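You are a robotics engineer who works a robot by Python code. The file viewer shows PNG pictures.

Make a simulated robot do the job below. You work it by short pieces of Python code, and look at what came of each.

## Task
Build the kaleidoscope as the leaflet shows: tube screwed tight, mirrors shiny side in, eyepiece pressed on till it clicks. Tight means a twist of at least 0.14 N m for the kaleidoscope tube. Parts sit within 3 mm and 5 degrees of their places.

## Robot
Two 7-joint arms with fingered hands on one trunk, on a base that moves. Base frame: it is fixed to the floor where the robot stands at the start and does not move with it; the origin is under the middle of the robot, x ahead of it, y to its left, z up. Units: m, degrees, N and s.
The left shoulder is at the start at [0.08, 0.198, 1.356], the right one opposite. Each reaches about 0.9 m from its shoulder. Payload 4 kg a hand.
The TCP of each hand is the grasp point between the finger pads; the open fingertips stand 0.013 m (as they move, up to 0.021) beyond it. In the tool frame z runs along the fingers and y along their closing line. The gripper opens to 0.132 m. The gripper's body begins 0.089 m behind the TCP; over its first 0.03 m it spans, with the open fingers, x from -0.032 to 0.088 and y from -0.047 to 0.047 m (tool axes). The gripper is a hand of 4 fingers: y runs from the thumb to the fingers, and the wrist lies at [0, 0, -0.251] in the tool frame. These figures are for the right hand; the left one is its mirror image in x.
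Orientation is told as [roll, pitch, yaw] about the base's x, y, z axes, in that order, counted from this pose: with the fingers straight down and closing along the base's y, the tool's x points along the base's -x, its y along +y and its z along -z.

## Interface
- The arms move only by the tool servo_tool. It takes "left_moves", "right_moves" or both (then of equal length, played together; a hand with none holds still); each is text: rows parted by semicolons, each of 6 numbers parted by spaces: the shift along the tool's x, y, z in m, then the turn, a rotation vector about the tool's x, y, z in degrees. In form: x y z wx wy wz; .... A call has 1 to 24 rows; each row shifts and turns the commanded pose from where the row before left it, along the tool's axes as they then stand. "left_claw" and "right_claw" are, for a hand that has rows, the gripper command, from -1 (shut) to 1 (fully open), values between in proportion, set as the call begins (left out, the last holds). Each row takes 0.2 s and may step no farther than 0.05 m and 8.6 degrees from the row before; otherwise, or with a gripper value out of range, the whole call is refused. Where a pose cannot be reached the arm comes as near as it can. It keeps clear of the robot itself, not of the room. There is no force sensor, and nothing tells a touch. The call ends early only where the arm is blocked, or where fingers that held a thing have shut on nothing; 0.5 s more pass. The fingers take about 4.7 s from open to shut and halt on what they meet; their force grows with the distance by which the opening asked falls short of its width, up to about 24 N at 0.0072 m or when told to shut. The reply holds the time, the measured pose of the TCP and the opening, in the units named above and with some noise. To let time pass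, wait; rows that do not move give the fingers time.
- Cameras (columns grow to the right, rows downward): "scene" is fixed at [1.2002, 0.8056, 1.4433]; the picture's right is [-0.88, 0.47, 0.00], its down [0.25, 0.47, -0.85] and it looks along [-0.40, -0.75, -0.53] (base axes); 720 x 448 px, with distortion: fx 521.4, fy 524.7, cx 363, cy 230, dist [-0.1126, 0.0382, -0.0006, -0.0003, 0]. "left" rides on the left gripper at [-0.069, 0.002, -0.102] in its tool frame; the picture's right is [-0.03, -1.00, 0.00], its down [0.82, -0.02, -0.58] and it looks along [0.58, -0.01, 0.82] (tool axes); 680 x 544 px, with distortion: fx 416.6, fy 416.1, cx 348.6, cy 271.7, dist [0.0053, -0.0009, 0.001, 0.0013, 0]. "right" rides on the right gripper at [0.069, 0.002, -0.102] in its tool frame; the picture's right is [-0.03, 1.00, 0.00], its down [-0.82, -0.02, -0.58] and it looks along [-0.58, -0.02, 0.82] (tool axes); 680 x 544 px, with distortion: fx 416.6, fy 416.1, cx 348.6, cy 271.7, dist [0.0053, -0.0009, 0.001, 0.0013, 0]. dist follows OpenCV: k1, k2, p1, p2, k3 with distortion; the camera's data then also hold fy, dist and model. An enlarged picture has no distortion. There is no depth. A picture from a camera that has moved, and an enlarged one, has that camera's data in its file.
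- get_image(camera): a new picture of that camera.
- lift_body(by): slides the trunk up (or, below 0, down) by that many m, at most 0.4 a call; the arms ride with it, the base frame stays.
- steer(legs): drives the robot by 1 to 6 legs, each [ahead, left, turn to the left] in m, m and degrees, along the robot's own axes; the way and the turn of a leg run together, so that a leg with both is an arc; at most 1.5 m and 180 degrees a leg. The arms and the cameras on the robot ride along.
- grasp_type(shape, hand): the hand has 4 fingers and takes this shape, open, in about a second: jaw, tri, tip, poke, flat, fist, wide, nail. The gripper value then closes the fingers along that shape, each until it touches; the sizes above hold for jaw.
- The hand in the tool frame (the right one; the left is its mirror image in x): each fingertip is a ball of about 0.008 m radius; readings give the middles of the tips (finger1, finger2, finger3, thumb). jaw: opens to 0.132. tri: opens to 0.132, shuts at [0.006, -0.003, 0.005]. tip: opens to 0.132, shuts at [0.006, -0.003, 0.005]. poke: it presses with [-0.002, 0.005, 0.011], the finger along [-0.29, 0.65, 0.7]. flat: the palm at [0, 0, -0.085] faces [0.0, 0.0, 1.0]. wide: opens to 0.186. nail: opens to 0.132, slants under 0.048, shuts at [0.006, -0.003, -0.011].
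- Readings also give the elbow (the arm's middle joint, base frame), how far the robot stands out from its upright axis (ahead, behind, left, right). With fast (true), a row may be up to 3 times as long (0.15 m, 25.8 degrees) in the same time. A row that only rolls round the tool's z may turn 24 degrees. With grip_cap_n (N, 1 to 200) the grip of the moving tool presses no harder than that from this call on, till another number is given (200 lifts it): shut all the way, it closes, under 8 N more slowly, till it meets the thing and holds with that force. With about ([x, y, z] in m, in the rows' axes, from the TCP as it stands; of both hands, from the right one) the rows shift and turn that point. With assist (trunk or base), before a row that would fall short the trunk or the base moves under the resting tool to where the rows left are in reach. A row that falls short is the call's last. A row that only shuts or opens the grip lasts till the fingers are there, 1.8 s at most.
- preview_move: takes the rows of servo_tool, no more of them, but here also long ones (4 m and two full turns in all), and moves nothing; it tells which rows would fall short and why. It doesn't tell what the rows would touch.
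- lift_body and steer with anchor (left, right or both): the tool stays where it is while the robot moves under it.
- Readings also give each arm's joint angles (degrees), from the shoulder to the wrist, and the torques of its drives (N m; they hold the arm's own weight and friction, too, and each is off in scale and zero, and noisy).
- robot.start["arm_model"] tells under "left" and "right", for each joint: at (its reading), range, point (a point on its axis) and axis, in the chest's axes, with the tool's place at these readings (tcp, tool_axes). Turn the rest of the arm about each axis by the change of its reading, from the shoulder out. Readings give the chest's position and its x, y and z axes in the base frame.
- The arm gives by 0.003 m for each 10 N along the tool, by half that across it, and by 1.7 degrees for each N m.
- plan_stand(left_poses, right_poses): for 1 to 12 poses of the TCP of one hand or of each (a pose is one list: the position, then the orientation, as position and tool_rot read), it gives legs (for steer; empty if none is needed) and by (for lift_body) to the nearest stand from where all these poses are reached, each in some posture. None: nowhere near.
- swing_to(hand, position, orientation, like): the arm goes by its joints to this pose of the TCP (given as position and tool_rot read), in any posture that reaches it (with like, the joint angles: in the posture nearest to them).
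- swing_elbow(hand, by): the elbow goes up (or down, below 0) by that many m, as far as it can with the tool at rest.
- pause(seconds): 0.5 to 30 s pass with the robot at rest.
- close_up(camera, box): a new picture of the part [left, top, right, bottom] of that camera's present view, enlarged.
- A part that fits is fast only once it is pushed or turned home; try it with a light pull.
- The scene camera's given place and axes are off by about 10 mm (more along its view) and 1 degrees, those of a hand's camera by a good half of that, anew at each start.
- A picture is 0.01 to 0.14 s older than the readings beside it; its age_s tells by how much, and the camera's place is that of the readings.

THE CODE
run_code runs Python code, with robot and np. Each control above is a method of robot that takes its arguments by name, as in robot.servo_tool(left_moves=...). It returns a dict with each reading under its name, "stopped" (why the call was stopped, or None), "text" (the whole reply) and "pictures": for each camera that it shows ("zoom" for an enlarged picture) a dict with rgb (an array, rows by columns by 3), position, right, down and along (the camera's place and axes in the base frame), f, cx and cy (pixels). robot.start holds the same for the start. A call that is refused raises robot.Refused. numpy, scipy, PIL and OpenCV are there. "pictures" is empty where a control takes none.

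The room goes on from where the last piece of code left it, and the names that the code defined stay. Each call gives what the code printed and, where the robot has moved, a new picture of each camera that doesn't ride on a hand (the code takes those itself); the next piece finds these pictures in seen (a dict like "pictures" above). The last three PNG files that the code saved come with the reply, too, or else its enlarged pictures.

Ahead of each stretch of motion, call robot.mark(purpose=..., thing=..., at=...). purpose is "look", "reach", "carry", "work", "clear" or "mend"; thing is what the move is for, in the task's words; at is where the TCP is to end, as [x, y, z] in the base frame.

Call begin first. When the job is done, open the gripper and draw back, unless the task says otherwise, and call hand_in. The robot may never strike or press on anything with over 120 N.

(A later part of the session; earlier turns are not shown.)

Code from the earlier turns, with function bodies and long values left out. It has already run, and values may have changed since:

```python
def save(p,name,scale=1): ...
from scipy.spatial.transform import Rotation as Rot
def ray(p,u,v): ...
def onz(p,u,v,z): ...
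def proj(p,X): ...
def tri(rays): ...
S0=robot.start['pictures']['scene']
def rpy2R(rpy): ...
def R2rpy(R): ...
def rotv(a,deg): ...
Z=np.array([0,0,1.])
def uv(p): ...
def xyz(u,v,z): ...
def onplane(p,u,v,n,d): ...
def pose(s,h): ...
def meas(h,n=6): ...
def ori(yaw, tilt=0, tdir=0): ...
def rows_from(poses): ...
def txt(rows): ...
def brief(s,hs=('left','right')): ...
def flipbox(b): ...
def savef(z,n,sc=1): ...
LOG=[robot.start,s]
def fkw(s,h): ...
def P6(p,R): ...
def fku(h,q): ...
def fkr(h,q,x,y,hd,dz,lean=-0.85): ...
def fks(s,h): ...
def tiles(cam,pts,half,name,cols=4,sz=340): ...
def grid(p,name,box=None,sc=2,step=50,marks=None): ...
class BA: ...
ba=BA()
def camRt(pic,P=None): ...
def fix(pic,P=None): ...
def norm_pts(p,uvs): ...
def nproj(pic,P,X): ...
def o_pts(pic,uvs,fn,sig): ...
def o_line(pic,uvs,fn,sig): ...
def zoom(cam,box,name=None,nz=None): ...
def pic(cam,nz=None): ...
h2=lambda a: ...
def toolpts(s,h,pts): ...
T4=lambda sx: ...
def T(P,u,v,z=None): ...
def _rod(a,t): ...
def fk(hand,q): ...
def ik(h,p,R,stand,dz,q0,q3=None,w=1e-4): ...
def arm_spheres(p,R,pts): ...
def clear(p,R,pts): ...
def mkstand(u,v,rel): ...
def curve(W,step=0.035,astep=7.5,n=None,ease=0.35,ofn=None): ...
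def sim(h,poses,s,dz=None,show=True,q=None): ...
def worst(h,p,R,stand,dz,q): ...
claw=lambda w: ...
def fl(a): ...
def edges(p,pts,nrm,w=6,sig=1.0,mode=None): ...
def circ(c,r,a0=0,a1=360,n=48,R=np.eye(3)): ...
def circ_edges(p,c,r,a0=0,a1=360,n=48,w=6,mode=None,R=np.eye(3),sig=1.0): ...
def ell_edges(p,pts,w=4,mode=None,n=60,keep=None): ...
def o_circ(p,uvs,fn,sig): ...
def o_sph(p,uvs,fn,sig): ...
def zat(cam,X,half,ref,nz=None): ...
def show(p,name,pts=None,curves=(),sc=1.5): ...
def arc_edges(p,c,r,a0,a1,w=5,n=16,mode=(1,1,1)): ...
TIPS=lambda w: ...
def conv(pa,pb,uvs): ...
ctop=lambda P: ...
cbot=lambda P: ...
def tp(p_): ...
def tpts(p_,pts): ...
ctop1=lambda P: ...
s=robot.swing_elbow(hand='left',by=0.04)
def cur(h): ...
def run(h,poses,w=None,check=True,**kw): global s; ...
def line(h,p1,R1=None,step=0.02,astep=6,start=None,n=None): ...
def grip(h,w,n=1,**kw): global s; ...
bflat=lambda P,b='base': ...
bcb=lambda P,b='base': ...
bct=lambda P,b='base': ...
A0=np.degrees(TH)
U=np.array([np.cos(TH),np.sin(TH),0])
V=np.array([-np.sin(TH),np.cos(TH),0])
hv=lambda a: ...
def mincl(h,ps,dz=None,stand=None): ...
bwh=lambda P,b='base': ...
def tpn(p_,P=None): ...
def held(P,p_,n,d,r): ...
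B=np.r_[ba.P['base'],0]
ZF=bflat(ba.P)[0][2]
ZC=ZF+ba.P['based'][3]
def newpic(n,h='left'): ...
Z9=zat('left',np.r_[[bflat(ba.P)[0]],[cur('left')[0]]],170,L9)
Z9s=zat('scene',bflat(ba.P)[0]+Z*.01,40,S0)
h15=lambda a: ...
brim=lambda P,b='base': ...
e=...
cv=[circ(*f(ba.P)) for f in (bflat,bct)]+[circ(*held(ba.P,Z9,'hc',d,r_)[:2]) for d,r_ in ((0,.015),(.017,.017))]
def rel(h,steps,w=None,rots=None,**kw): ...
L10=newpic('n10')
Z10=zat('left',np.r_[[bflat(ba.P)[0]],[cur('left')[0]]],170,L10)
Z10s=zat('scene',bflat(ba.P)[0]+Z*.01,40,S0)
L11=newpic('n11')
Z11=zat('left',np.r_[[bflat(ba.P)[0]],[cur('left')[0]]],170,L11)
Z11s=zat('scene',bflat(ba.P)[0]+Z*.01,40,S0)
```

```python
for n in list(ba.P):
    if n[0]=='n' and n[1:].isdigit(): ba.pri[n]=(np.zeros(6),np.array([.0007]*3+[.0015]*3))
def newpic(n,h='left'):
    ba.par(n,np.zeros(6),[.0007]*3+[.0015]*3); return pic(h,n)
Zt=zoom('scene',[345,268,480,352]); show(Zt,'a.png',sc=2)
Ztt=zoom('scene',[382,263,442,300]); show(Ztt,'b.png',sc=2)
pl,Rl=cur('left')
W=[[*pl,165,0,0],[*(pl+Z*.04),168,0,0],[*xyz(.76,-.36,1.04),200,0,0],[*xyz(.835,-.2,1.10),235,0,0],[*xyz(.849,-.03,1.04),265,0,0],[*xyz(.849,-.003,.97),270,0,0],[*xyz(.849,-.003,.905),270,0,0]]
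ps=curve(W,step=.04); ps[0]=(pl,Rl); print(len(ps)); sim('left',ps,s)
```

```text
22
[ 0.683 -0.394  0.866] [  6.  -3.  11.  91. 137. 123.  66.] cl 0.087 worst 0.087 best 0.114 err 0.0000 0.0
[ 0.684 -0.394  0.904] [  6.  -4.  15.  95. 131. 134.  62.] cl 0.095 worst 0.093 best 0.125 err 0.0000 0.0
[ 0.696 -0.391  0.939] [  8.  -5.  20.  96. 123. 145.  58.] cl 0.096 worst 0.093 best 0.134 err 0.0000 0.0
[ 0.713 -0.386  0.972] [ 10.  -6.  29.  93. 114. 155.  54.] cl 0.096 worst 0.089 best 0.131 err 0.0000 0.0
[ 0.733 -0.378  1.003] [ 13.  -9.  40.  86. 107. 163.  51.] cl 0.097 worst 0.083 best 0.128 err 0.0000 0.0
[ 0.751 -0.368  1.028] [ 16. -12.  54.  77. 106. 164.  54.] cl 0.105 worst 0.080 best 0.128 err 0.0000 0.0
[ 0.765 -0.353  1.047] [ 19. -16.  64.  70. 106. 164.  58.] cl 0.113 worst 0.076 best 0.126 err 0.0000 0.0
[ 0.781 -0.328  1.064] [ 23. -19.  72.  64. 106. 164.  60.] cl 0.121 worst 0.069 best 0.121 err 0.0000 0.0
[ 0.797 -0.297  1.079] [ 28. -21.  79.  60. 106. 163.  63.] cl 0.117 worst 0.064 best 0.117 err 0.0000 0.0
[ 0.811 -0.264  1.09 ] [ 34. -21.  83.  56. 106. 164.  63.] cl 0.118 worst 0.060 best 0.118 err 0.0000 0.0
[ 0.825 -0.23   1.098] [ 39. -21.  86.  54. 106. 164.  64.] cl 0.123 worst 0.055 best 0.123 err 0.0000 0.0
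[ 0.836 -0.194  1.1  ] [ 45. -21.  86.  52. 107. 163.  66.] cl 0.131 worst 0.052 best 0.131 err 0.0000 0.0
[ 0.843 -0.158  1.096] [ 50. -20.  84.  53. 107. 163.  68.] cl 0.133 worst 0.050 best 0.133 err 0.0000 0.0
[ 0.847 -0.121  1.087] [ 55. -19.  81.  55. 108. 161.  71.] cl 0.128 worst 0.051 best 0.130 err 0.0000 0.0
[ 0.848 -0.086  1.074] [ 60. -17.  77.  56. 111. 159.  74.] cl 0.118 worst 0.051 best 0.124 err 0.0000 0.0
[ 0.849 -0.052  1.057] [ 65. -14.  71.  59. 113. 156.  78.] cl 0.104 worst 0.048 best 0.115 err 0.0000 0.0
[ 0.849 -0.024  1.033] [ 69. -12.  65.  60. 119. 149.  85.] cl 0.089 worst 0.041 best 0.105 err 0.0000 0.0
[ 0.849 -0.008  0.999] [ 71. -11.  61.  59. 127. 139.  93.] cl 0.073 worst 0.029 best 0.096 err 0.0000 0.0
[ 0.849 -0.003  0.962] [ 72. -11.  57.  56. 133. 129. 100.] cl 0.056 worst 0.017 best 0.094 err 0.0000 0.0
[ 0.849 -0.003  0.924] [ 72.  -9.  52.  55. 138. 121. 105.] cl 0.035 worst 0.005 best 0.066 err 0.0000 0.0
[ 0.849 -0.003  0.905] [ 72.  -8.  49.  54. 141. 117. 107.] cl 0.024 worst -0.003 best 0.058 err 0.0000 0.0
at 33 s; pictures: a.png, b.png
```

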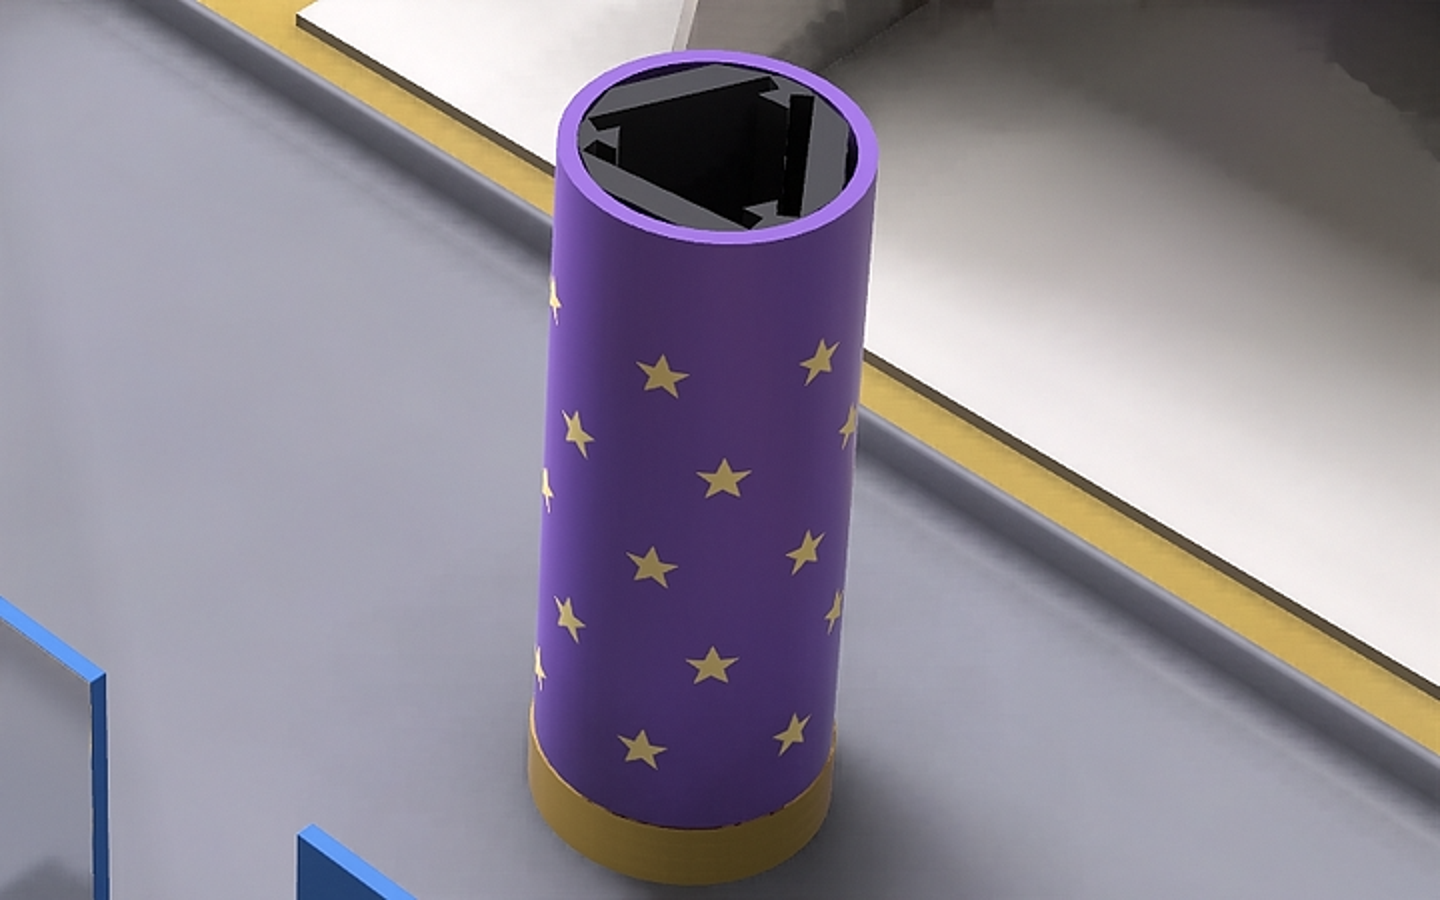

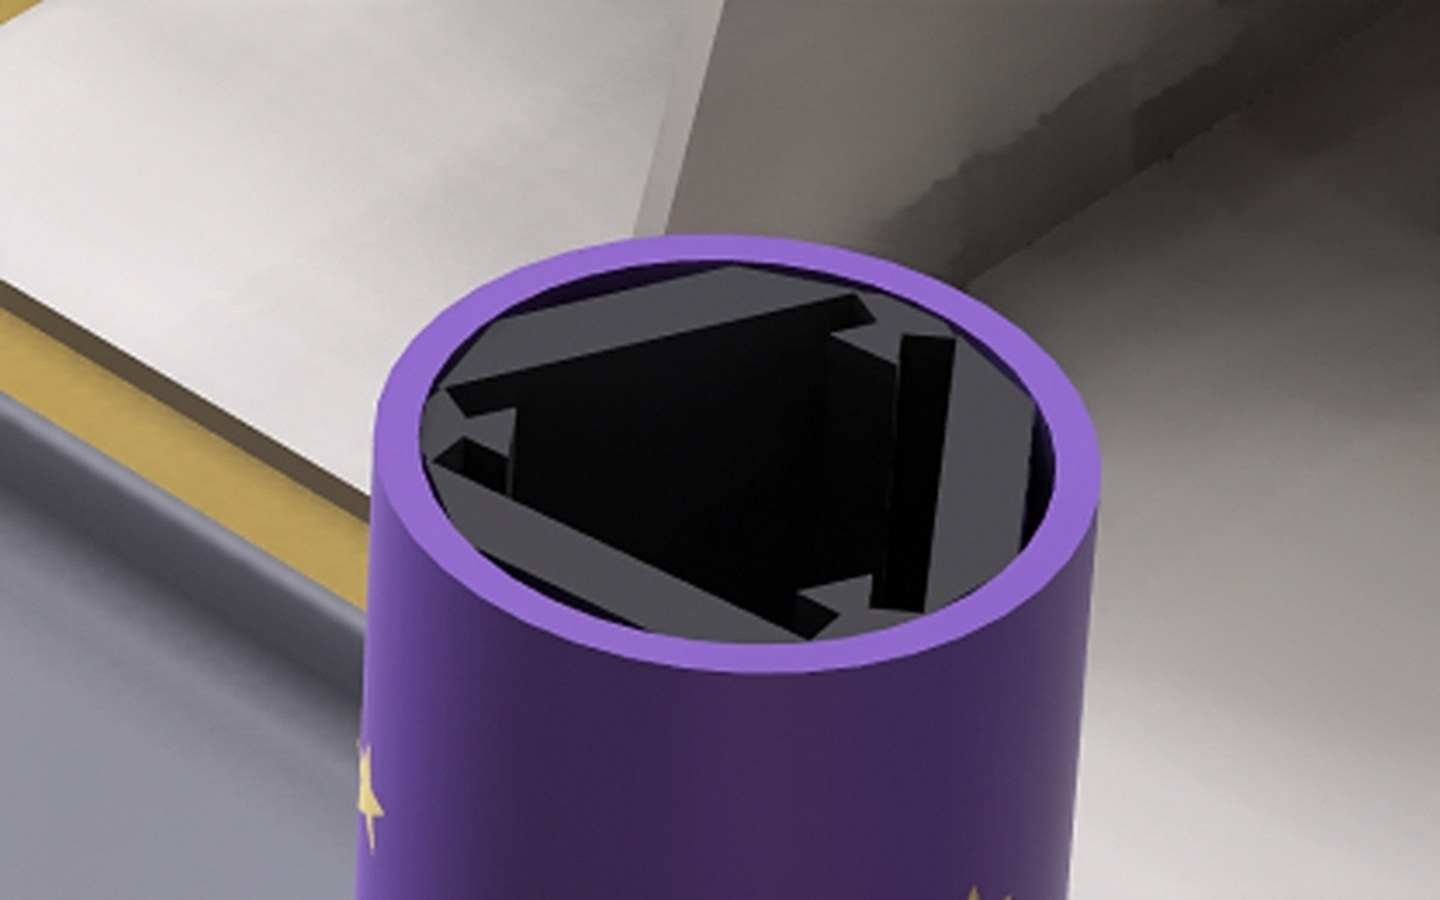

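```python
ba.par('tube0',xyz(.849,-.003,0)[:2]); ba.par('tubed',[0.024,0.021,0.122,0.0245,0.012])
ttop=lambda P,k=0:(np.r_[P['tube0'],P['trayz'][0]+P['tubed'][2]],P['tubed'][k])
tbot=lambda P:(np.r_[P['tube0'],P['trayz'][0]],P['tubed'][3])
eo=ell_edges(Ztt,h2([(374,435),(720,235),(1102,470),(755,674),(470,298),(1000,305),(480,600),(1020,603)]),w=3)
ei=ell_edges(Ztt,h2([(419,435),(725,260),(1056,466),(752,643),(510,308),(960,315),(510,578),(980,587)]),w=3,mode=(0,0,1))
ba.obs['tos']=o_circ(Ztt,eo,ttop,1); ba.obs['tis']=o_circ(Ztt,ei,lambda P:ttop(P,1),1)
ba.obs['tbs']=o_circ(Zt,h2([(529,775),(545,822),(600,867),(690,885),(770,869),(815,833),(831,795)]),tbot,.8)
ba.solve(['tube0','tubed'],['tos','tis','tbs']); print(ba.P['tube0'],ba.P['tubed'],uv(ttop(ba.P)[0]))
tt=ttop(ba.P)[0]
W=[[*pl,165,0,0],[*(pl+Z*.04),168,0,0],[*xyz(.765,-.36,1.04),200,0,0],[*xyz(.835,-.2,1.10),235,0,0],[*(tt-V*.028+Z*.125),265,0,0],[*(tt+Z*.055),270,0,0]]
ps=curve(W,step=.038); ps[0]=(pl,Rl)
robot.mark(purpose='reach',thing='tube',at=fl(tt-Z*.02))
run('left',ps,w=0.066)
L12=newpic('n12'); Z12=zat('left',tt,100,L12); show(Z12,'a.png',None,[circ(*ttop(ba.P))]); save(L12,'l.png')
```

```text
{'tos': 0.16, 'tis': 0.1, 'tbs': 0.47}
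[0.81971447 0.23911405] [0.02442235 0.02137985 0.13014737 0.02486331 0.012     ] [8.539e-01 1.000e-04 9.341e-01]
t 38.0 stopped None robot [0.2795, -0.1035, -38.1] chest [0.2795, -0.1016, 1.4354]
left [0.8201, 0.2418, 0.9901] [-0.2, 0.0, -89.7] w 0.0657 q [72.1, -9.1, 59.9, 55.5, 129.3, 135.4, 95.9] tau [-1.6, 10.68, 11.53, 7.09, -0.12, 0.05, 0.15] elb [0.5685, 0.0724, 1.1881]
at [0.8193 0.2414 0.9904] err mm [-0.4  2.3  1.3] deg [-0.08  0.24  0.31] leaflet clearance 0.068
at 38 s; pictures: scene, a.png, l.png
```

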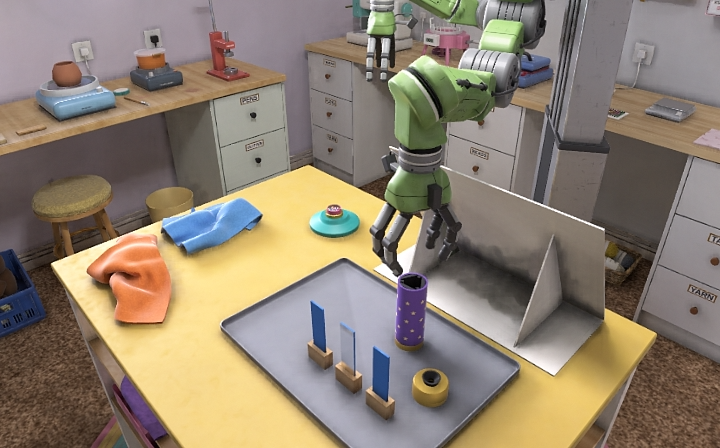

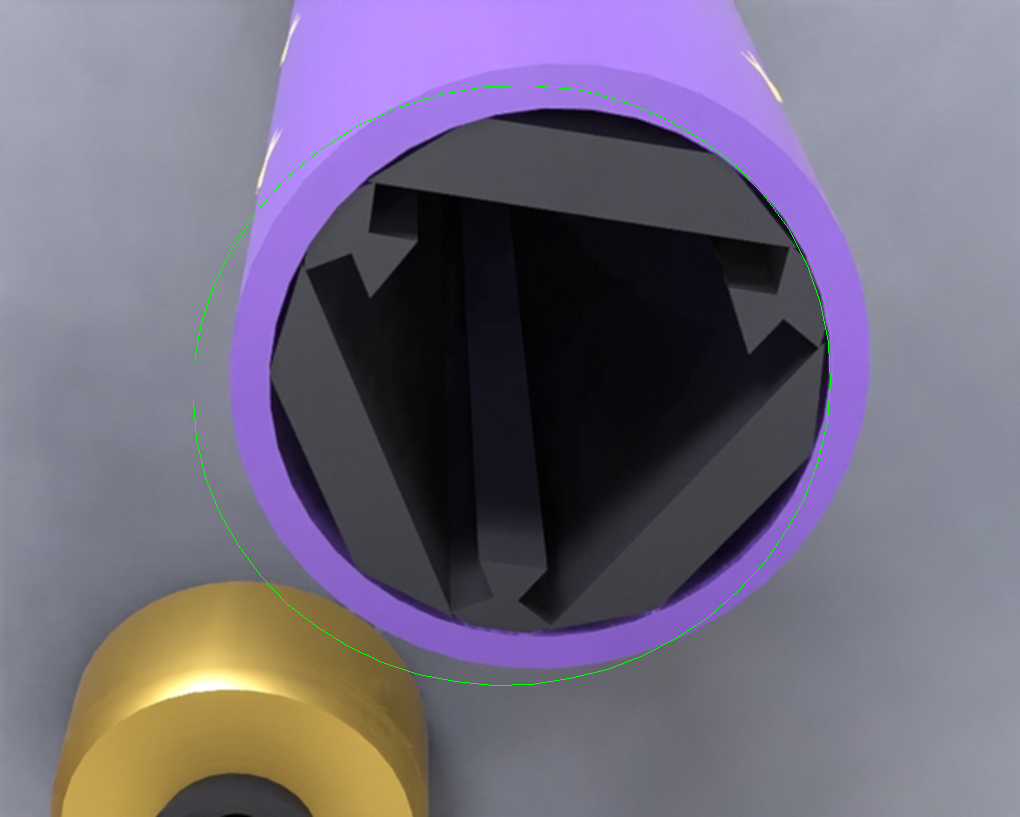

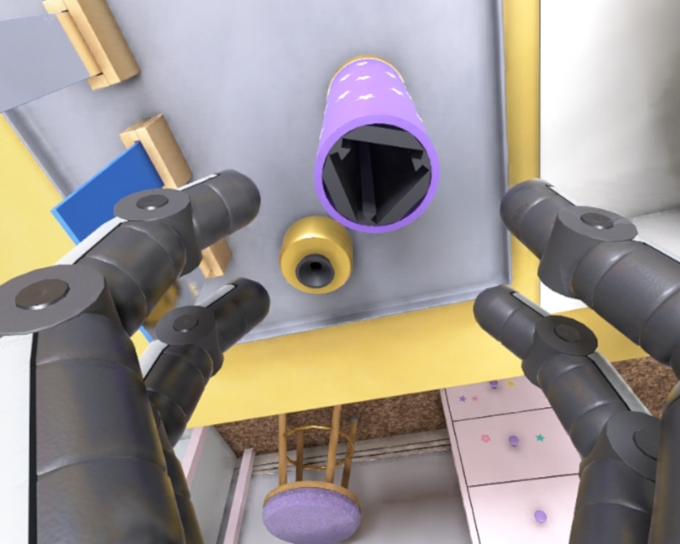

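```python
eo=ell_edges(Z12,h15([(230,370),(560,63),(871,355),(540,668),(330,160),(780,575),(325,585)]),w=3,mode=(0,0,-1),keep=lambda q:q[1]>170)
ei=ell_edges(Z12,h15([(270,370),(560,108),(829,355),(540,633),(370,178),(750,180),(360,572)]),w=3,mode=(0,0,1))
ba.obs['to12']=o_circ(Z12,eo,ttop,1); ba.obs['ti12']=o_circ(Z12,ei,lambda P:ttop(P,1),1)
# slots: normal angle a (outward), inner d0, outer d1, half length hl, depth below rim
ba.par('slot',[0.0095,0.0135,0.0155,0.001]); ba.par('ta0',[np.radians(262)])
def slotc(c,a,k,P):
    d0,d1,hl,dz=P['slot']; n=hv(np.degrees(a)+120*k); t=np.cross(Z,n); c=np.array(c)-Z*dz
    return np.array([c+n*d1+t*hl,c+n*d1-t*hl,c+n*d0-t*hl,c+n*d0+t*hl])
def allslots(c,a,P): return np.concatenate([slotc(c,a,k,P) for k in range(3)])
def match(p_,uvs,X):
    q=proj(fix(p_),X); return [int(np.argmin(np.linalg.norm(q-u_,axis=1))) for u_ in uvs]
ba.solve(verbose=False)
q12=h15([(376,184),(789,247),(369,232),(778,293),(306,270),(452,614),(351,254),(493,597),(818,348),(553,625),(783,320),(518,600)])
f0=lambda P:allslots(ttop(P)[0],P['ta0'][0],P)
i12=match(Z12,q12,f0(ba.P)); print(i12)
qs=h2([(443,388),(856,293),(467,417),(877,323),(902,335),(955,338),(924,613),(871,608),(432,461),(465,436),(810,640),(839,615)])
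its=match(Ztt,qs,f0(ba.P)); print(its)
ba.obs['sl12']=o_pts(Z12,q12,lambda P:f0(P)[i12],1); ba.obs['slS']=o_pts(Ztt,qs,lambda P:f0(P)[its],1)
ba.solve()
for n in ('scene','left','base','based','tube0','tubed','slot','ta0','n12','tab','trayz'): print(n,ba.P[n].round(4),ba.sd[n].round(4))
Z12e=zoom('left',[260,208,374,299],nz='n12'); show(Z12e,'a.png')
Ze=zoom('scene',[391,362,471,412]); show(Ze,'b.png')
Z12b=zoom('left',[310,40,424,131],nz='n12'); show(Z12b,'c.png',None,[circ(*tbot(ba.P))],sc=1)
```

```text
code11:19: RuntimeWarning: invalid value encountered in sqrt
  s.P=un(r.x.copy()); sd=np.sqrt(np.diag(np.linalg.pinv(r.jac.T@r.jac))); s.sd={n:sd[ix[i]:ix[i+1]] for i,n in enumerate(names)}
[0, 1, 3, 2, 5, 4, 6, 7, 8, 9, 11, 10]
[0, 1, 3, 2, 11, 8, 9, 10, 5, 6, 4, 7]
{'sR': 0.5, 'sL': 1.16, 'sL0': 0.97, 'Lf': 0.6, 'Rf': 0.37, 'cS': 0.52, 'cR': 0.54, 'cL': 0.88, 'tS': 0.65, 'tR': 1.05, 'tL': 0.27, 'lS': 0.99, 'lL': 0.57, 'lcL': 0.64, 'lcR': 0.26, 'leR': 1.04, 'leL': 0.52, 'dL': 0.38, 'dR': 0.37, 'b3_0': 0.6, 'b3_1': 0.76, 'b3_2': 0.49, 'b3_3': 0.52, 'bs3_1_-20': 0.79, 'bs3_0_-10': 0.13, 'bs3_2_130': 0.5, 'bs3_3_130': 0.79, 'bs3_3_0': 0.71, 'bs3_1_135': 0.29, 'c3i': 0.08, 'csi': 0.13, 'trayz': 1.12, 'csb': 0.82, 'csb2': 0.86, 'tc2': 0.8, 'tc2r': 0.38, 'tc2b': 0.42, 'te3': 0.3, 'cs4': 0.06, 'c4i': 0.12, 'c5i': 0.33, 'c6i': 0.16, 'bfs': 0.13, 'bcbs': 0.08, 'bcts': 0.43, 'link': 0.35, 'bw8': 0.16, 'bc8': 0.22, 'bws': 0.16, 'h8': 0.22, 'h8s': 0.21, 'h8b': 0.69, 'b9': 0.38, 'b9f': 0.76, 'h9s': 0.77, 'b9t': 0.6, 'b9r': 0.35, 'tos': 0.18, 'tis': 0.14, 'tbs': 0.56, 'to12': 0.16, 'ti12': 0.33, 'sl12': 0.56, 'slS': 0.48}
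scene [-0.004  -0.0034  0.0051  0.0057 -0.004  -0.0004] [0.0013 0.0014 0.0009 0.0014 0.0012 0.0006]
left [-0.0067 -0.003   0.0041 -0.0076 -0.0079 -0.0061] [0.0002 0.0002 0.0003 0.0018 0.0014 0.0011]
base [ 0.7653 -0.1861] [0.0004 0.0005]
based [0.0321 0.03   0.0212 0.0083 0.06   0.0182] [0.0001 0.0008 0.0001 0.0001 0.        nan]
tube0 [0.819  0.2385] [0.0005 0.0004]
tubed [0.0245 0.0214 0.1301 0.025  0.012 ] [0.     0.     0.0004 0.0002 0.    ]
slot [0.0101 0.0137 0.0154 0.0005] [0.     0.     0.     0.0001]
ta0 [4.591] [0.0019]
n12 [-0.0021  0.0005  0.0002 -0.0007 -0.0008  0.0004] [0.0005 0.0005 0.0004 0.0014 0.0015 0.0014]
tab [ 0.7982  0.2851  0.5079  1.245  -0.7123  0.3059] [0.0008 0.0015 0.0011 0.0014 0.0014 0.0013]
trayz [0.8035] [0.0005]
at 38 s; pictures: a.png, b.png, c.png
```

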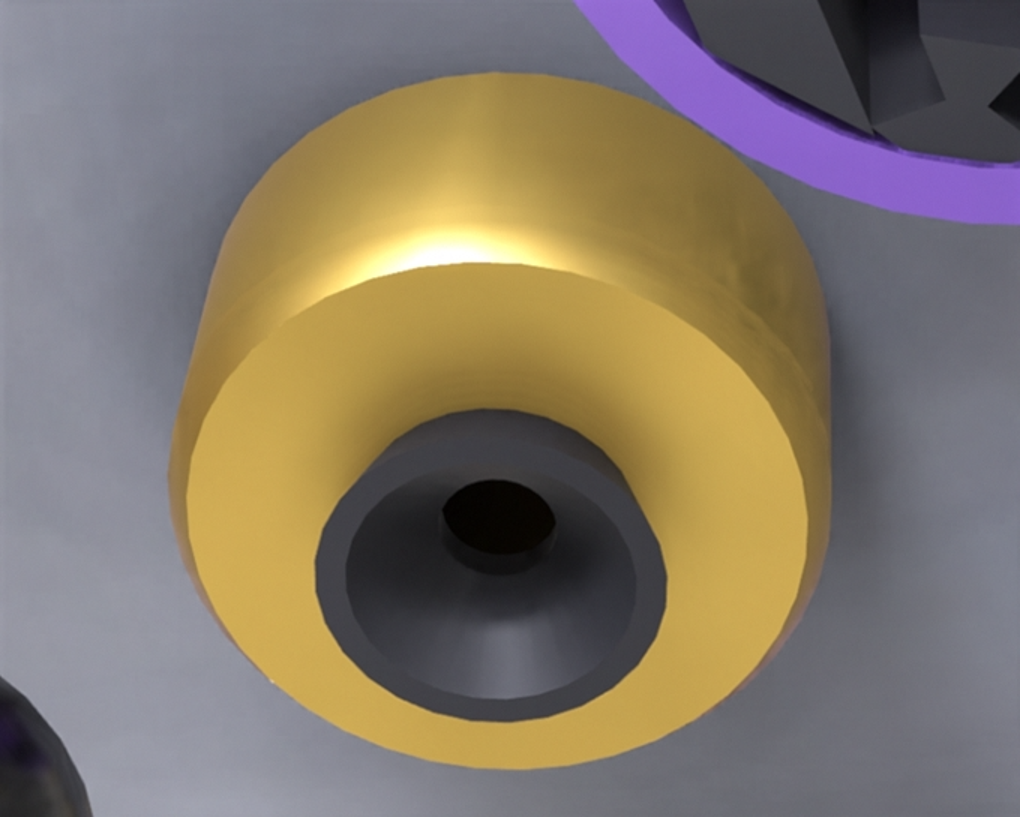

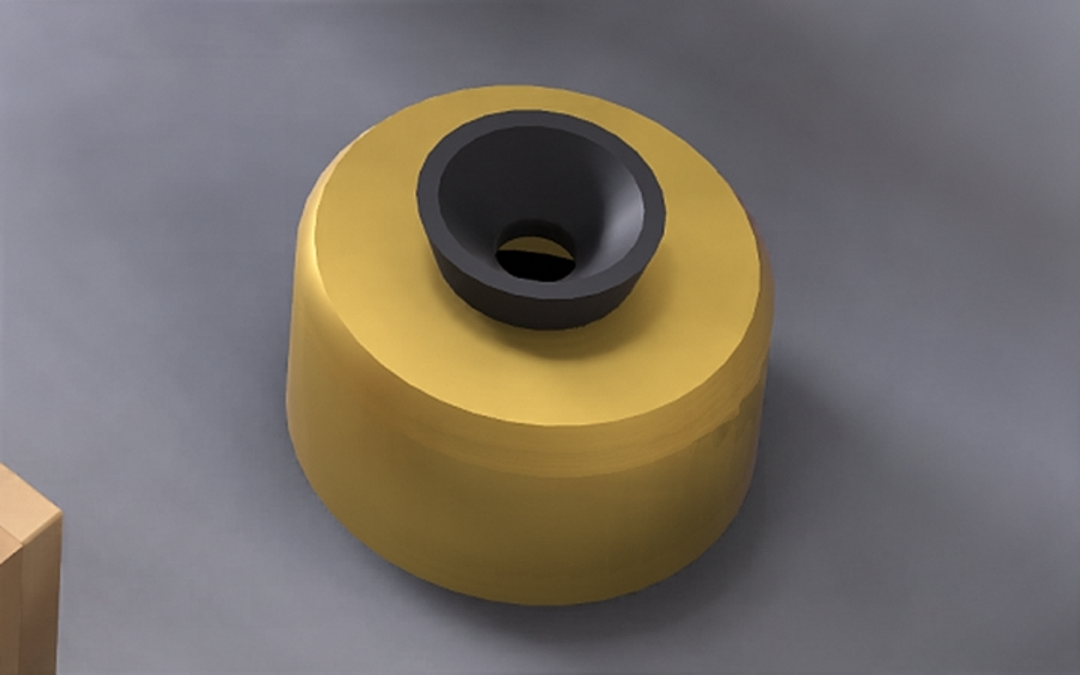

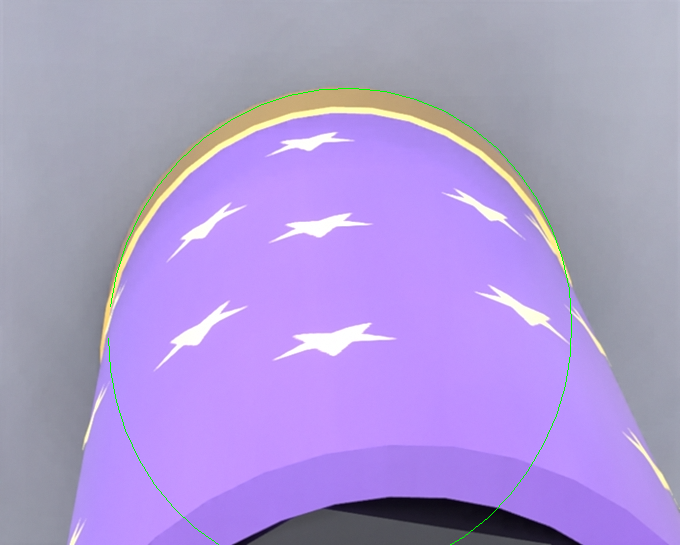

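```python
ba.obs['tb12']=o_circ(Z12b,[(108,290),(135,205),(190,140),(260,99),(340,87),(430,103),(505,153),(552,228)],tbot,1.5)
ba.par('eye0',xyz(.918,.103,0)[:2]); ba.par('eyed',[0.027,0.034,0.029,0.015,0.042])
etop=lambda P:(np.r_[P['eye0'],P['trayz'][0]+P['eyed'][1]],P['eyed'][0]); ebot=lambda P:(np.r_[P['eye0'],P['trayz'][0]],P['eyed'][2]); ecup=lambda P:(np.r_[P['eye0'],P['trayz'][0]+P['eyed'][4]],P['eyed'][3])
ba.obs['et12']=o_circ(Z12e,ell_edges(Z12e,h15([(187,495),(480,263),(808,525),(510,770),(283,323),(720,357),(272,680),(735,690)]),w=2),etop,1)
ba.obs['ets']=o_circ(Ze,ell_edges(Ze,h15([(315,240),(520,85),(760,265),(555,426),(372,128),(690,150),(400,378),(715,365)]),w=2),etop,1)
ba.obs['ec12']=o_circ(Z12e,h15([(315,575),(350,665),(420,711),(500,721),(600,694),(655,635),(667,580)]),ecup,1.5)
ba.obs['ecs']=o_circ(Ze,h15([(416,195),(450,135),(530,110),(620,137),(666,212),(630,279),(550,299),(460,268)]),ecup,1.5)
ba.obs['eb12']=o_circ(Z12e,h15([(222,240),(280,153),(390,90),(500,71),(620,91),(800,238)]),ebot,1.5)
ba.obs['ebs']=o_circ(Ze,h15([(287,420),(330,515),(420,581),(540,605),(650,583),(735,510)]),ebot,1.5)
ba.solve(verbose=False)
for n in ('scene','left','tube0','eye0','eyed','n12','trayz'): print(n,ba.P[n].round(4),ba.sd[n].round(4))
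tt=ttop(ba.P)[0]; pl,Rl=tpn(Z12); print(pl,R2rpy(Rl),tt)
ps=curve([[*pl,270,0,0],[*(tt+Z*.018),270,0,0],[*(tt-Z*.016),270,0,0]],step=.018); ps[0]=(pl,Rl)
run('left',ps,w=0.056)
L13=newpic('n13'); Z13=zat('left',tt,170,L13)
def fit_tube(Zp,nz,top,name,w=14):
    for w_ in (w,3):
        e=circ_edges(Zp,top(ba.P)[0],ba.P['tubed'][1],w=w_,mode=(0,0,1)); ba.obs[name]=o_circ(Zp,e,lambda P:(top(P)[0],P['tubed'][1]),1); ba.solve([nz],[name],verbose=w_==3)
    return e
e=fit_tube(Z13,'n13',ttop,'ti13'); pl,Rl=tpn(Z13); print(ba.P['n13'].round(4),'tube top in tool',(Rl.T@(tt-pl)).round(4))
show(Z13,'a.png',np.r_[e,proj(fix(Z13),TIPS(.056)@Rl.T+pl)],[circ(*ttop(ba.P))])
```

```text
scene [-0.0037 -0.0041  0.0047  0.005  -0.0042 -0.0006] [0.0013 0.0013 0.0009 0.0013 0.0012 0.0006]
left [-0.0068 -0.0031  0.0041 -0.0083 -0.0068 -0.0057] [0.0002 0.0002 0.0003 0.0014 0.0011 0.001 ]
tube0 [0.8188 0.2384] [0.0004 0.0004]
eye0 [0.8515 0.3535] [0.0005 0.0004]
eyed [0.026  0.028  0.0281 0.0145 0.036 ] [0.     0.0002 0.0001 0.0001 0.0003]
n12 [-0.0021  0.0003  0.0002 -0.0011  0.0003  0.001 ] [0.0005 0.0005 0.0004 0.0013 0.0011 0.0012]
trayz [0.8035] [0.0005]
[0.8213891  0.2419709  0.99048706] [-2.87969987e-01 -1.78687357e-02 -8.97243593e+01] [0.81883125 0.23843996 0.93359645]
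t 39.8 stopped None robot [0.2795, -0.1035, -38.1] chest [0.2795, -0.1015, 1.4354]
left [0.8187, 0.2374, 0.916] [0.0, 0.0, -90.1] w 0.056 q [71.8, -6.7, 46.8, 57.6, 138.7, 120.7, 105.2] tau [-1.47, 10.56, 11.13, 7.14, -0.1, 0.12, 0.15] elb [0.5601, 0.0681, 1.1588]
at [0.8177 0.2361 0.9164] err mm [-1.2 -2.3 -1.2] deg [ 0.05 -0.02 -0.1 ] leaflet clearance 0.026
{'ti13': 0.57}
[-0.0012  0.0013 -0.0009 -0.0008  0.0002  0.0006] tube top in tool [ 0.0017  0.     -0.0157]
at 40 s; pictures: scene, a.png
```

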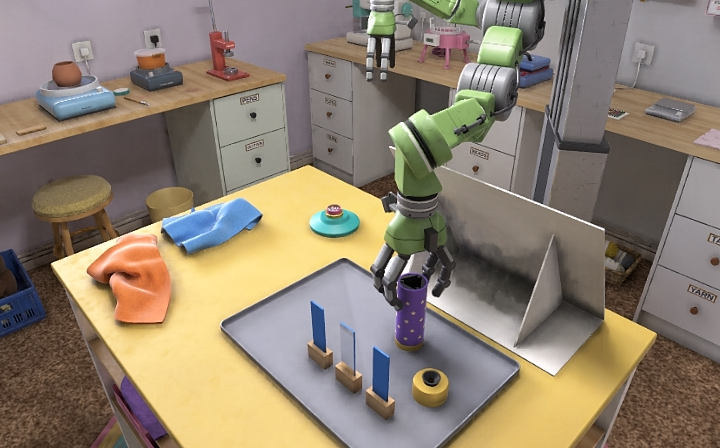

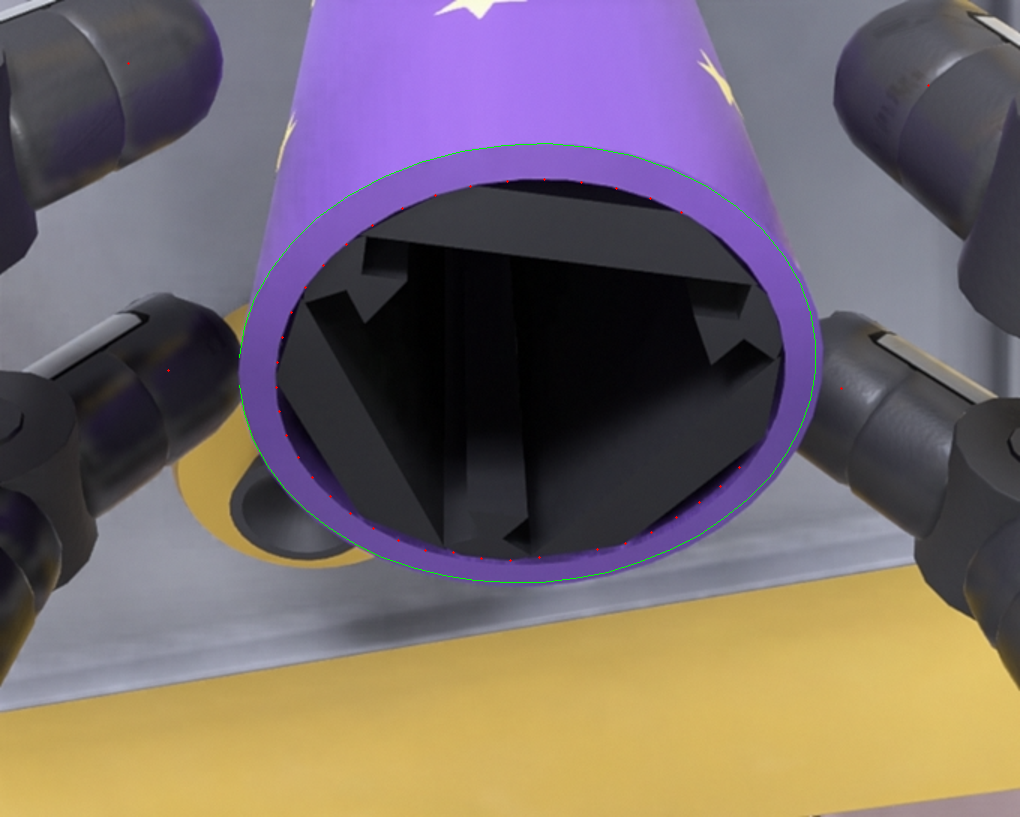

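```python
rel('left',[[-.0002,.001,0],[0,0,0],[0,0,0]],w=0,grip_cap_n=14); print(s['left_fingertips'])
B=np.r_[ba.P['base'],0]; ZF=bflat(ba.P)[0][2]; ZC=ZF+ba.P['based'][3]
pl,Rl=cur('left')
W=[[*pl,270,0,0],[*(pl+Z*.045),270,0,0],[*xyz(.85,-.12,1.015),268,0,0],[*xyz(.82,-.3,1.025),260,0,0],[*(B+Z*1.01),250,0,0]]
psl=curve(W,step=.03,n=23); psl[0]=(pl,Rl); sim('left',psl,s)
RH=ori(A0,52,A0); ph=B-U*.0337+Z*.822-RH@np.array([.018,0,.005]); print(uv(ph))
pr,Rr=cur('right')
W=[[*pr,R2rpy(Rr)[2],0,A0],[*(ph-U*.09+Z*.07),A0-8,44,A0],[*(ph+Z*.012),A0,52,A0]]
psr=curve(W,step=.03,n=23); psr[0]=(pr,Rr); print(sim('right',psr,s,show=False).round())
print(robot.preview_move(left_moves=txt(rows_from(psl)),right_moves=txt(rows_from(psr)))['text'])
L14=newpic('n14'); save(L14,'l.png')
```

```text
t 40.9 stopped None robot [0.2795, -0.1035, -38.1] chest [0.2795, -0.1015, 1.4354]
left [0.8171, 0.238, 0.9164] [0.1, 0.0, -90.1] w 0.0336 q [72.0, -6.5, 46.8, 57.5, 138.7, 120.7, 104.9] tau [-1.35, 10.19, 10.53, 6.81, -0.13, 0.06, 0.15] elb [0.5593, 0.0678, 1.1596]
at [0.8163 0.2372 0.9164] err mm [-1.2  0.1  0.1] deg [-0.02 -0.01 -0.02] leaflet clearance 0.026
[[-0.0184, 0.0269, 0.0051], [0.0179, 0.0235, 0.0052], [0.0183, -0.0244, 0.0052], [-0.0182, -0.0246, 0.0048]]
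[ 0.85  -0.001  0.929] [ 72.  -7.  48.  59. 136. 124. 103.] cl 0.032 worst 0.006 best 0.068 err 0.0000 0.0
[ 0.85  -0.001  0.953] [ 72.  -8.  52.  60. 133. 130. 100.] cl 0.046 worst 0.014 best 0.095 err 0.0000 0.0
[ 0.85  -0.008  0.976] [ 71.  -9.  54.  62. 129. 136.  96.] cl 0.056 worst 0.021 best 0.095 err 0.0000 0.0
[ 0.851 -0.028  0.989] [ 68. -10.  57.  62. 127. 139.  96.] cl 0.063 worst 0.024 best 0.096 err 0.0000 0.0
[ 0.852 -0.05   0.999] [ 65. -12.  59.  62. 125. 141.  97.] cl 0.069 worst 0.027 best 0.098 err 0.0000 0.0
[ 0.852 -0.074  1.006] [ 62. -13.  62.  62. 124. 143.  99.] cl 0.073 worst 0.029 best 0.100 err 0.0000 0.0
[ 0.852 -0.097  1.012] [ 59. -14.  63.  63. 123. 145. 101.] cl 0.076 worst 0.031 best 0.101 err 0.0000 0.0
[ 0.85  -0.122  1.015] [ 55. -15.  64.  63. 122. 146. 103.] cl 0.079 worst 0.032 best 0.100 err 0.0000 0.0
[ 0.847 -0.146  1.018] [ 52. -16.  64.  63. 121. 147. 105.] cl 0.080 worst 0.033 best 0.098 err 0.0000 0.0
[ 0.844 -0.17   1.02 ] [ 48. -16.  65.  64. 120. 147. 107.] cl 0.082 worst 0.034 best 0.096 err 0.0000 0.0
[ 0.841 -0.194  1.021] [ 45. -16.  65.  64. 120. 148. 109.] cl 0.083 worst 0.035 best 0.093 err 0.0000 0.0
[ 0.837 -0.218  1.023] [ 41. -15.  64.  64. 119. 148. 111.] cl 0.084 worst 0.037 best 0.091 err 0.0000 0.0
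[ 0.833 -0.242  1.024] [ 38. -15.  64.  64. 119. 149. 113.] cl 0.084 worst 0.038 best 0.093 err 0.0000 0.0
[ 0.828 -0.266  1.024] [ 34. -14.  63.  63. 119. 149. 115.] cl 0.085 worst 0.040 best 0.097 err 0.0000 0.0
[ 0.823 -0.29   1.025] [ 31. -13.  63.  63. 119. 149. 116.] cl 0.087 worst 0.044 best 0.105 err 0.0000 0.0
[ 0.815 -0.313  1.025] [ 28. -12.  62.  63. 119. 149. 118.] cl 0.090 worst 0.050 best 0.113 err 0.0000 0.0
[ 0.8   -0.332  1.024] [ 24. -13.  62.  64. 118. 150. 120.] cl 0.094 worst 0.056 best 0.118 err 0.0000 0.0
[ 0.782 -0.348  1.022] [ 21. -14.  62.  66. 118. 150. 121.] cl 0.100 worst 0.064 best 0.121 err 0.0000 0.0
[ 0.761 -0.361  1.02 ] [ 18. -17.  63.  68. 118. 150. 123.] cl 0.106 worst 0.072 best 0.123 err 0.0000 0.0
[ 0.74  -0.372  1.017] [ 14. -19.  63.  70. 118. 151. 125.] cl 0.114 worst 0.082 best 0.126 err 0.0000 0.0
[ 0.717 -0.381  1.015] [ 11. -21.  63.  72. 117. 151. 126.] cl 0.122 worst 0.092 best 0.131 err 0.0000 0.0
[ 0.694 -0.389  1.012] [  8. -24.  63.  75. 117. 151. 128.] cl 0.130 worst 0.102 best 0.137 err 0.0000 0.0
[ 0.683 -0.393  1.01 ] [  6. -25.  62.  76. 117. 151. 129.] cl 0.135 worst 0.108 best 0.141 err 0.0000 0.0
[ 0.6561 -0.3928  0.8393]
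[-53.   7. -12.  85. 164.  33.  88.]
right hand would fall short: row 15, 17, 19 (row 15: joint 3, 5 at its end (1 is at the shoulder); short by 0.009 m and 2.0 degrees; another posture of the arm reaches the last pose; with assist the robot looks for a place from which the rows are in reach)
left fingertips at the last pose, as now bent (base frame): [[0.785, -0.211, 1.005], [0.794, -0.176, 1.005], [0.749, -0.16, 1.005], [0.736, -0.193, 1.005]]
right fingertips at the last pose, as now bent (base frame): [[0.714, -0.125, 0.833], [0.735, -0.119, 0.861], [0.776, -0.261, 0.862], [0.755, -0.267, 0.833]]
at 41 s; pictures: scene, l.png
```

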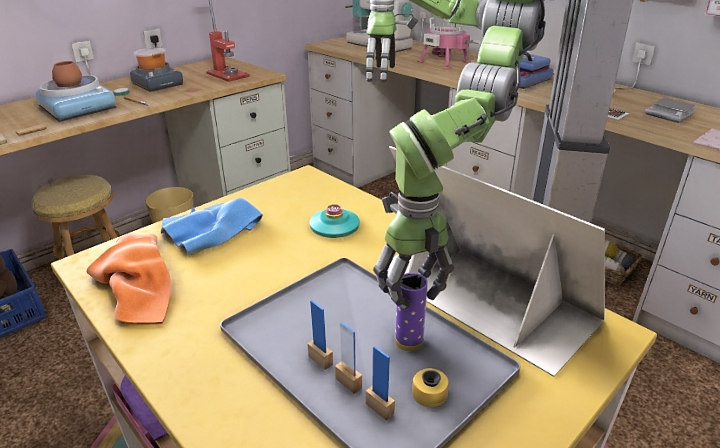

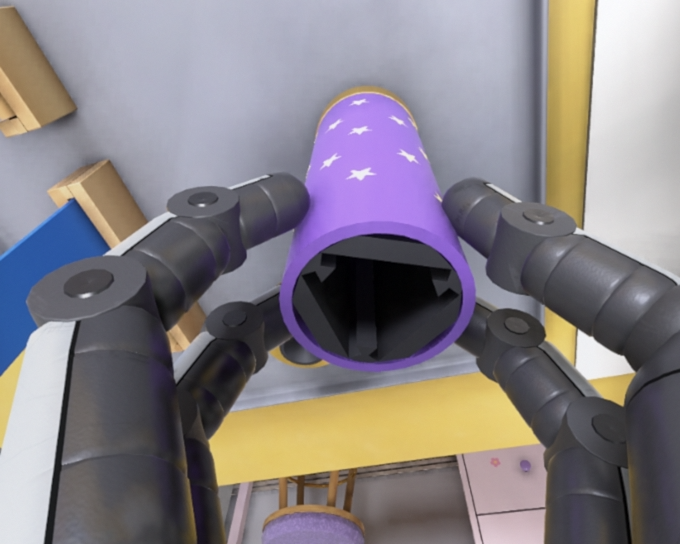

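```python
def right_plan(td,tl=52):
    RH=ori(td,tl,td); ph=B-hv(td)*.0337+Z*.822-RH@np.array([.018,0,.005])
    W=[[*pr,R2rpy(Rr)[2],0,td],[*(ph-hv(td)*.09+Z*.07),td-6,tl-12,td],[*(ph+Z*.012),td,tl,td]]
    ps=curve(W,step=.03,n=23); ps[0]=(pr,Rr); return ps,ph,RH
for td in (-15,-5,5,30):
    psr,ph,RH=right_plan(td); pp=psr+[(ph-Z*.008,RH)]
    print(td,sim('right',pp,s,show=False).round(),robot.preview_move(right_moves=txt(rows_from(pp)))['text'].split('\n')[0])
```

```text
-15 [-67.   7.   7.  59. 114.  51. 151.] every row is in reach
-5 [-62.   4.   4.  67. 127.  39. 137.] every row is in reach
5 [-56.   2.   0.  72. 149.  30. 112.] every row is in reach
30 [-55.  15. -26.  86. 164.  27.  83.] right hand would fall short: row 14, 15, 16, 17, 18, 19, 20, 21, 22, 23, 24 (row 14: joint 5 at its end (1 is at the shoulder); short by 0.018 m and 4.0 degrees; another posture of the arm reaches the last pose; with assist the robot looks for a place from which the rows are in reach)
at 41 s; pictures: scene
```

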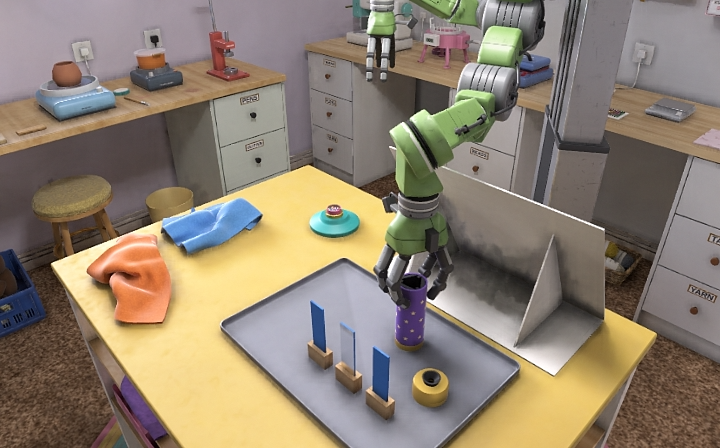

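```python
def run2(psl,psr,wl=None,wr=None,**kw):
    global s
    a=dict(left_moves=txt(rows_from(psl)),right_moves=txt(rows_from(psr)))
    pv=robot.preview_move(**a)
    if 'every row is in reach' not in pv: print(pv['text']); raise RuntimeError('short')
    if wl is not None: a['left_claw']=claw(wl)
    if wr is not None: a['right_claw']=claw(wr)
    s=robot.servo_tool(**a,**kw); LOG.append(s); brief(s)
    for h,ps in (('left',psl),('right',psr)):
        p,R=cur(h); print(h,'at',p.round(4),'err mm',((p-ps[-1][0])*1e3).round(1),'deg',Rot.from_matrix(R@ps[-1][1].T).as_rotvec(degrees=True).round(2),'leaflet %.3f'%clear(*fks(s,h)))
TD=1
psr,ph,RH=right_plan(TD)
W=[[*pl,270,0,0],[*(pl+Z*.045),270,0,0],[*xyz(.85,-.12,1.015),270,0,0],[*xyz(.81,-.3,1.025),270,0,0],[*(B+hv(TD)*.03+Z*1.01),270,0,0],[*(B+Z*.985),270,0,0]]
psl=curve(W,step=.03,n=23); psl[0]=(pl,Rl)
robot.mark(purpose='carry',thing='tube',at=fl(B+Z*.95))
run2(psl,psr,wr=0.064)
L15=newpic('n15'); R15=newpic('n115','right'); save(L15,'l.png',1.5); save(np.ascontiguousarray(R15['rgb']),'r.png',1.5)
Z15s=zat('scene',B+Z*.9,90,S0); show(Z15s,'b.png',None,[circ(*bflat(ba.P))],sc=2)
```

```text
t 46.7 stopped None robot [0.2795, -0.1035, -38.1] chest [0.2793, -0.103, 1.4359]
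left [0.7661, -0.1833, 0.9846] [0.0, 0.0, -90.1] w 0.0311 q [6.6, -20.8, 52.1, 81.1, 120.5, 147.1, 152.2] tau [-1.28, 7.88, 10.47, 6.83, -0.12, 0.1, 0.13] elb [0.5112, -0.028, 1.1473]
right [0.7407, -0.1866, 0.8507] [0.0, -52.1, 1.0] w 0.0636 q [-58.2, -3.2, 12.5, 68.0, 140.5, 35.2, 119.9] tau [1.03, 10.03, 10.48, 6.73, -0.37, -0.54, 0.05] elb [0.2687, -0.2913, 1.1021]
left at [ 0.7662 -0.1841  0.984 ] err mm [ 0.8  1.9 -1. ] deg [ 0.02 -0.04  0.  ] leaflet 0.122
right at [ 0.7399 -0.1868  0.8506] err mm [ 1.1 -0.4 -0.7] deg [0.06 0.08 0.07] leaflet 0.113
at 47 s; pictures: scene, l.png, r.png, b.png
```

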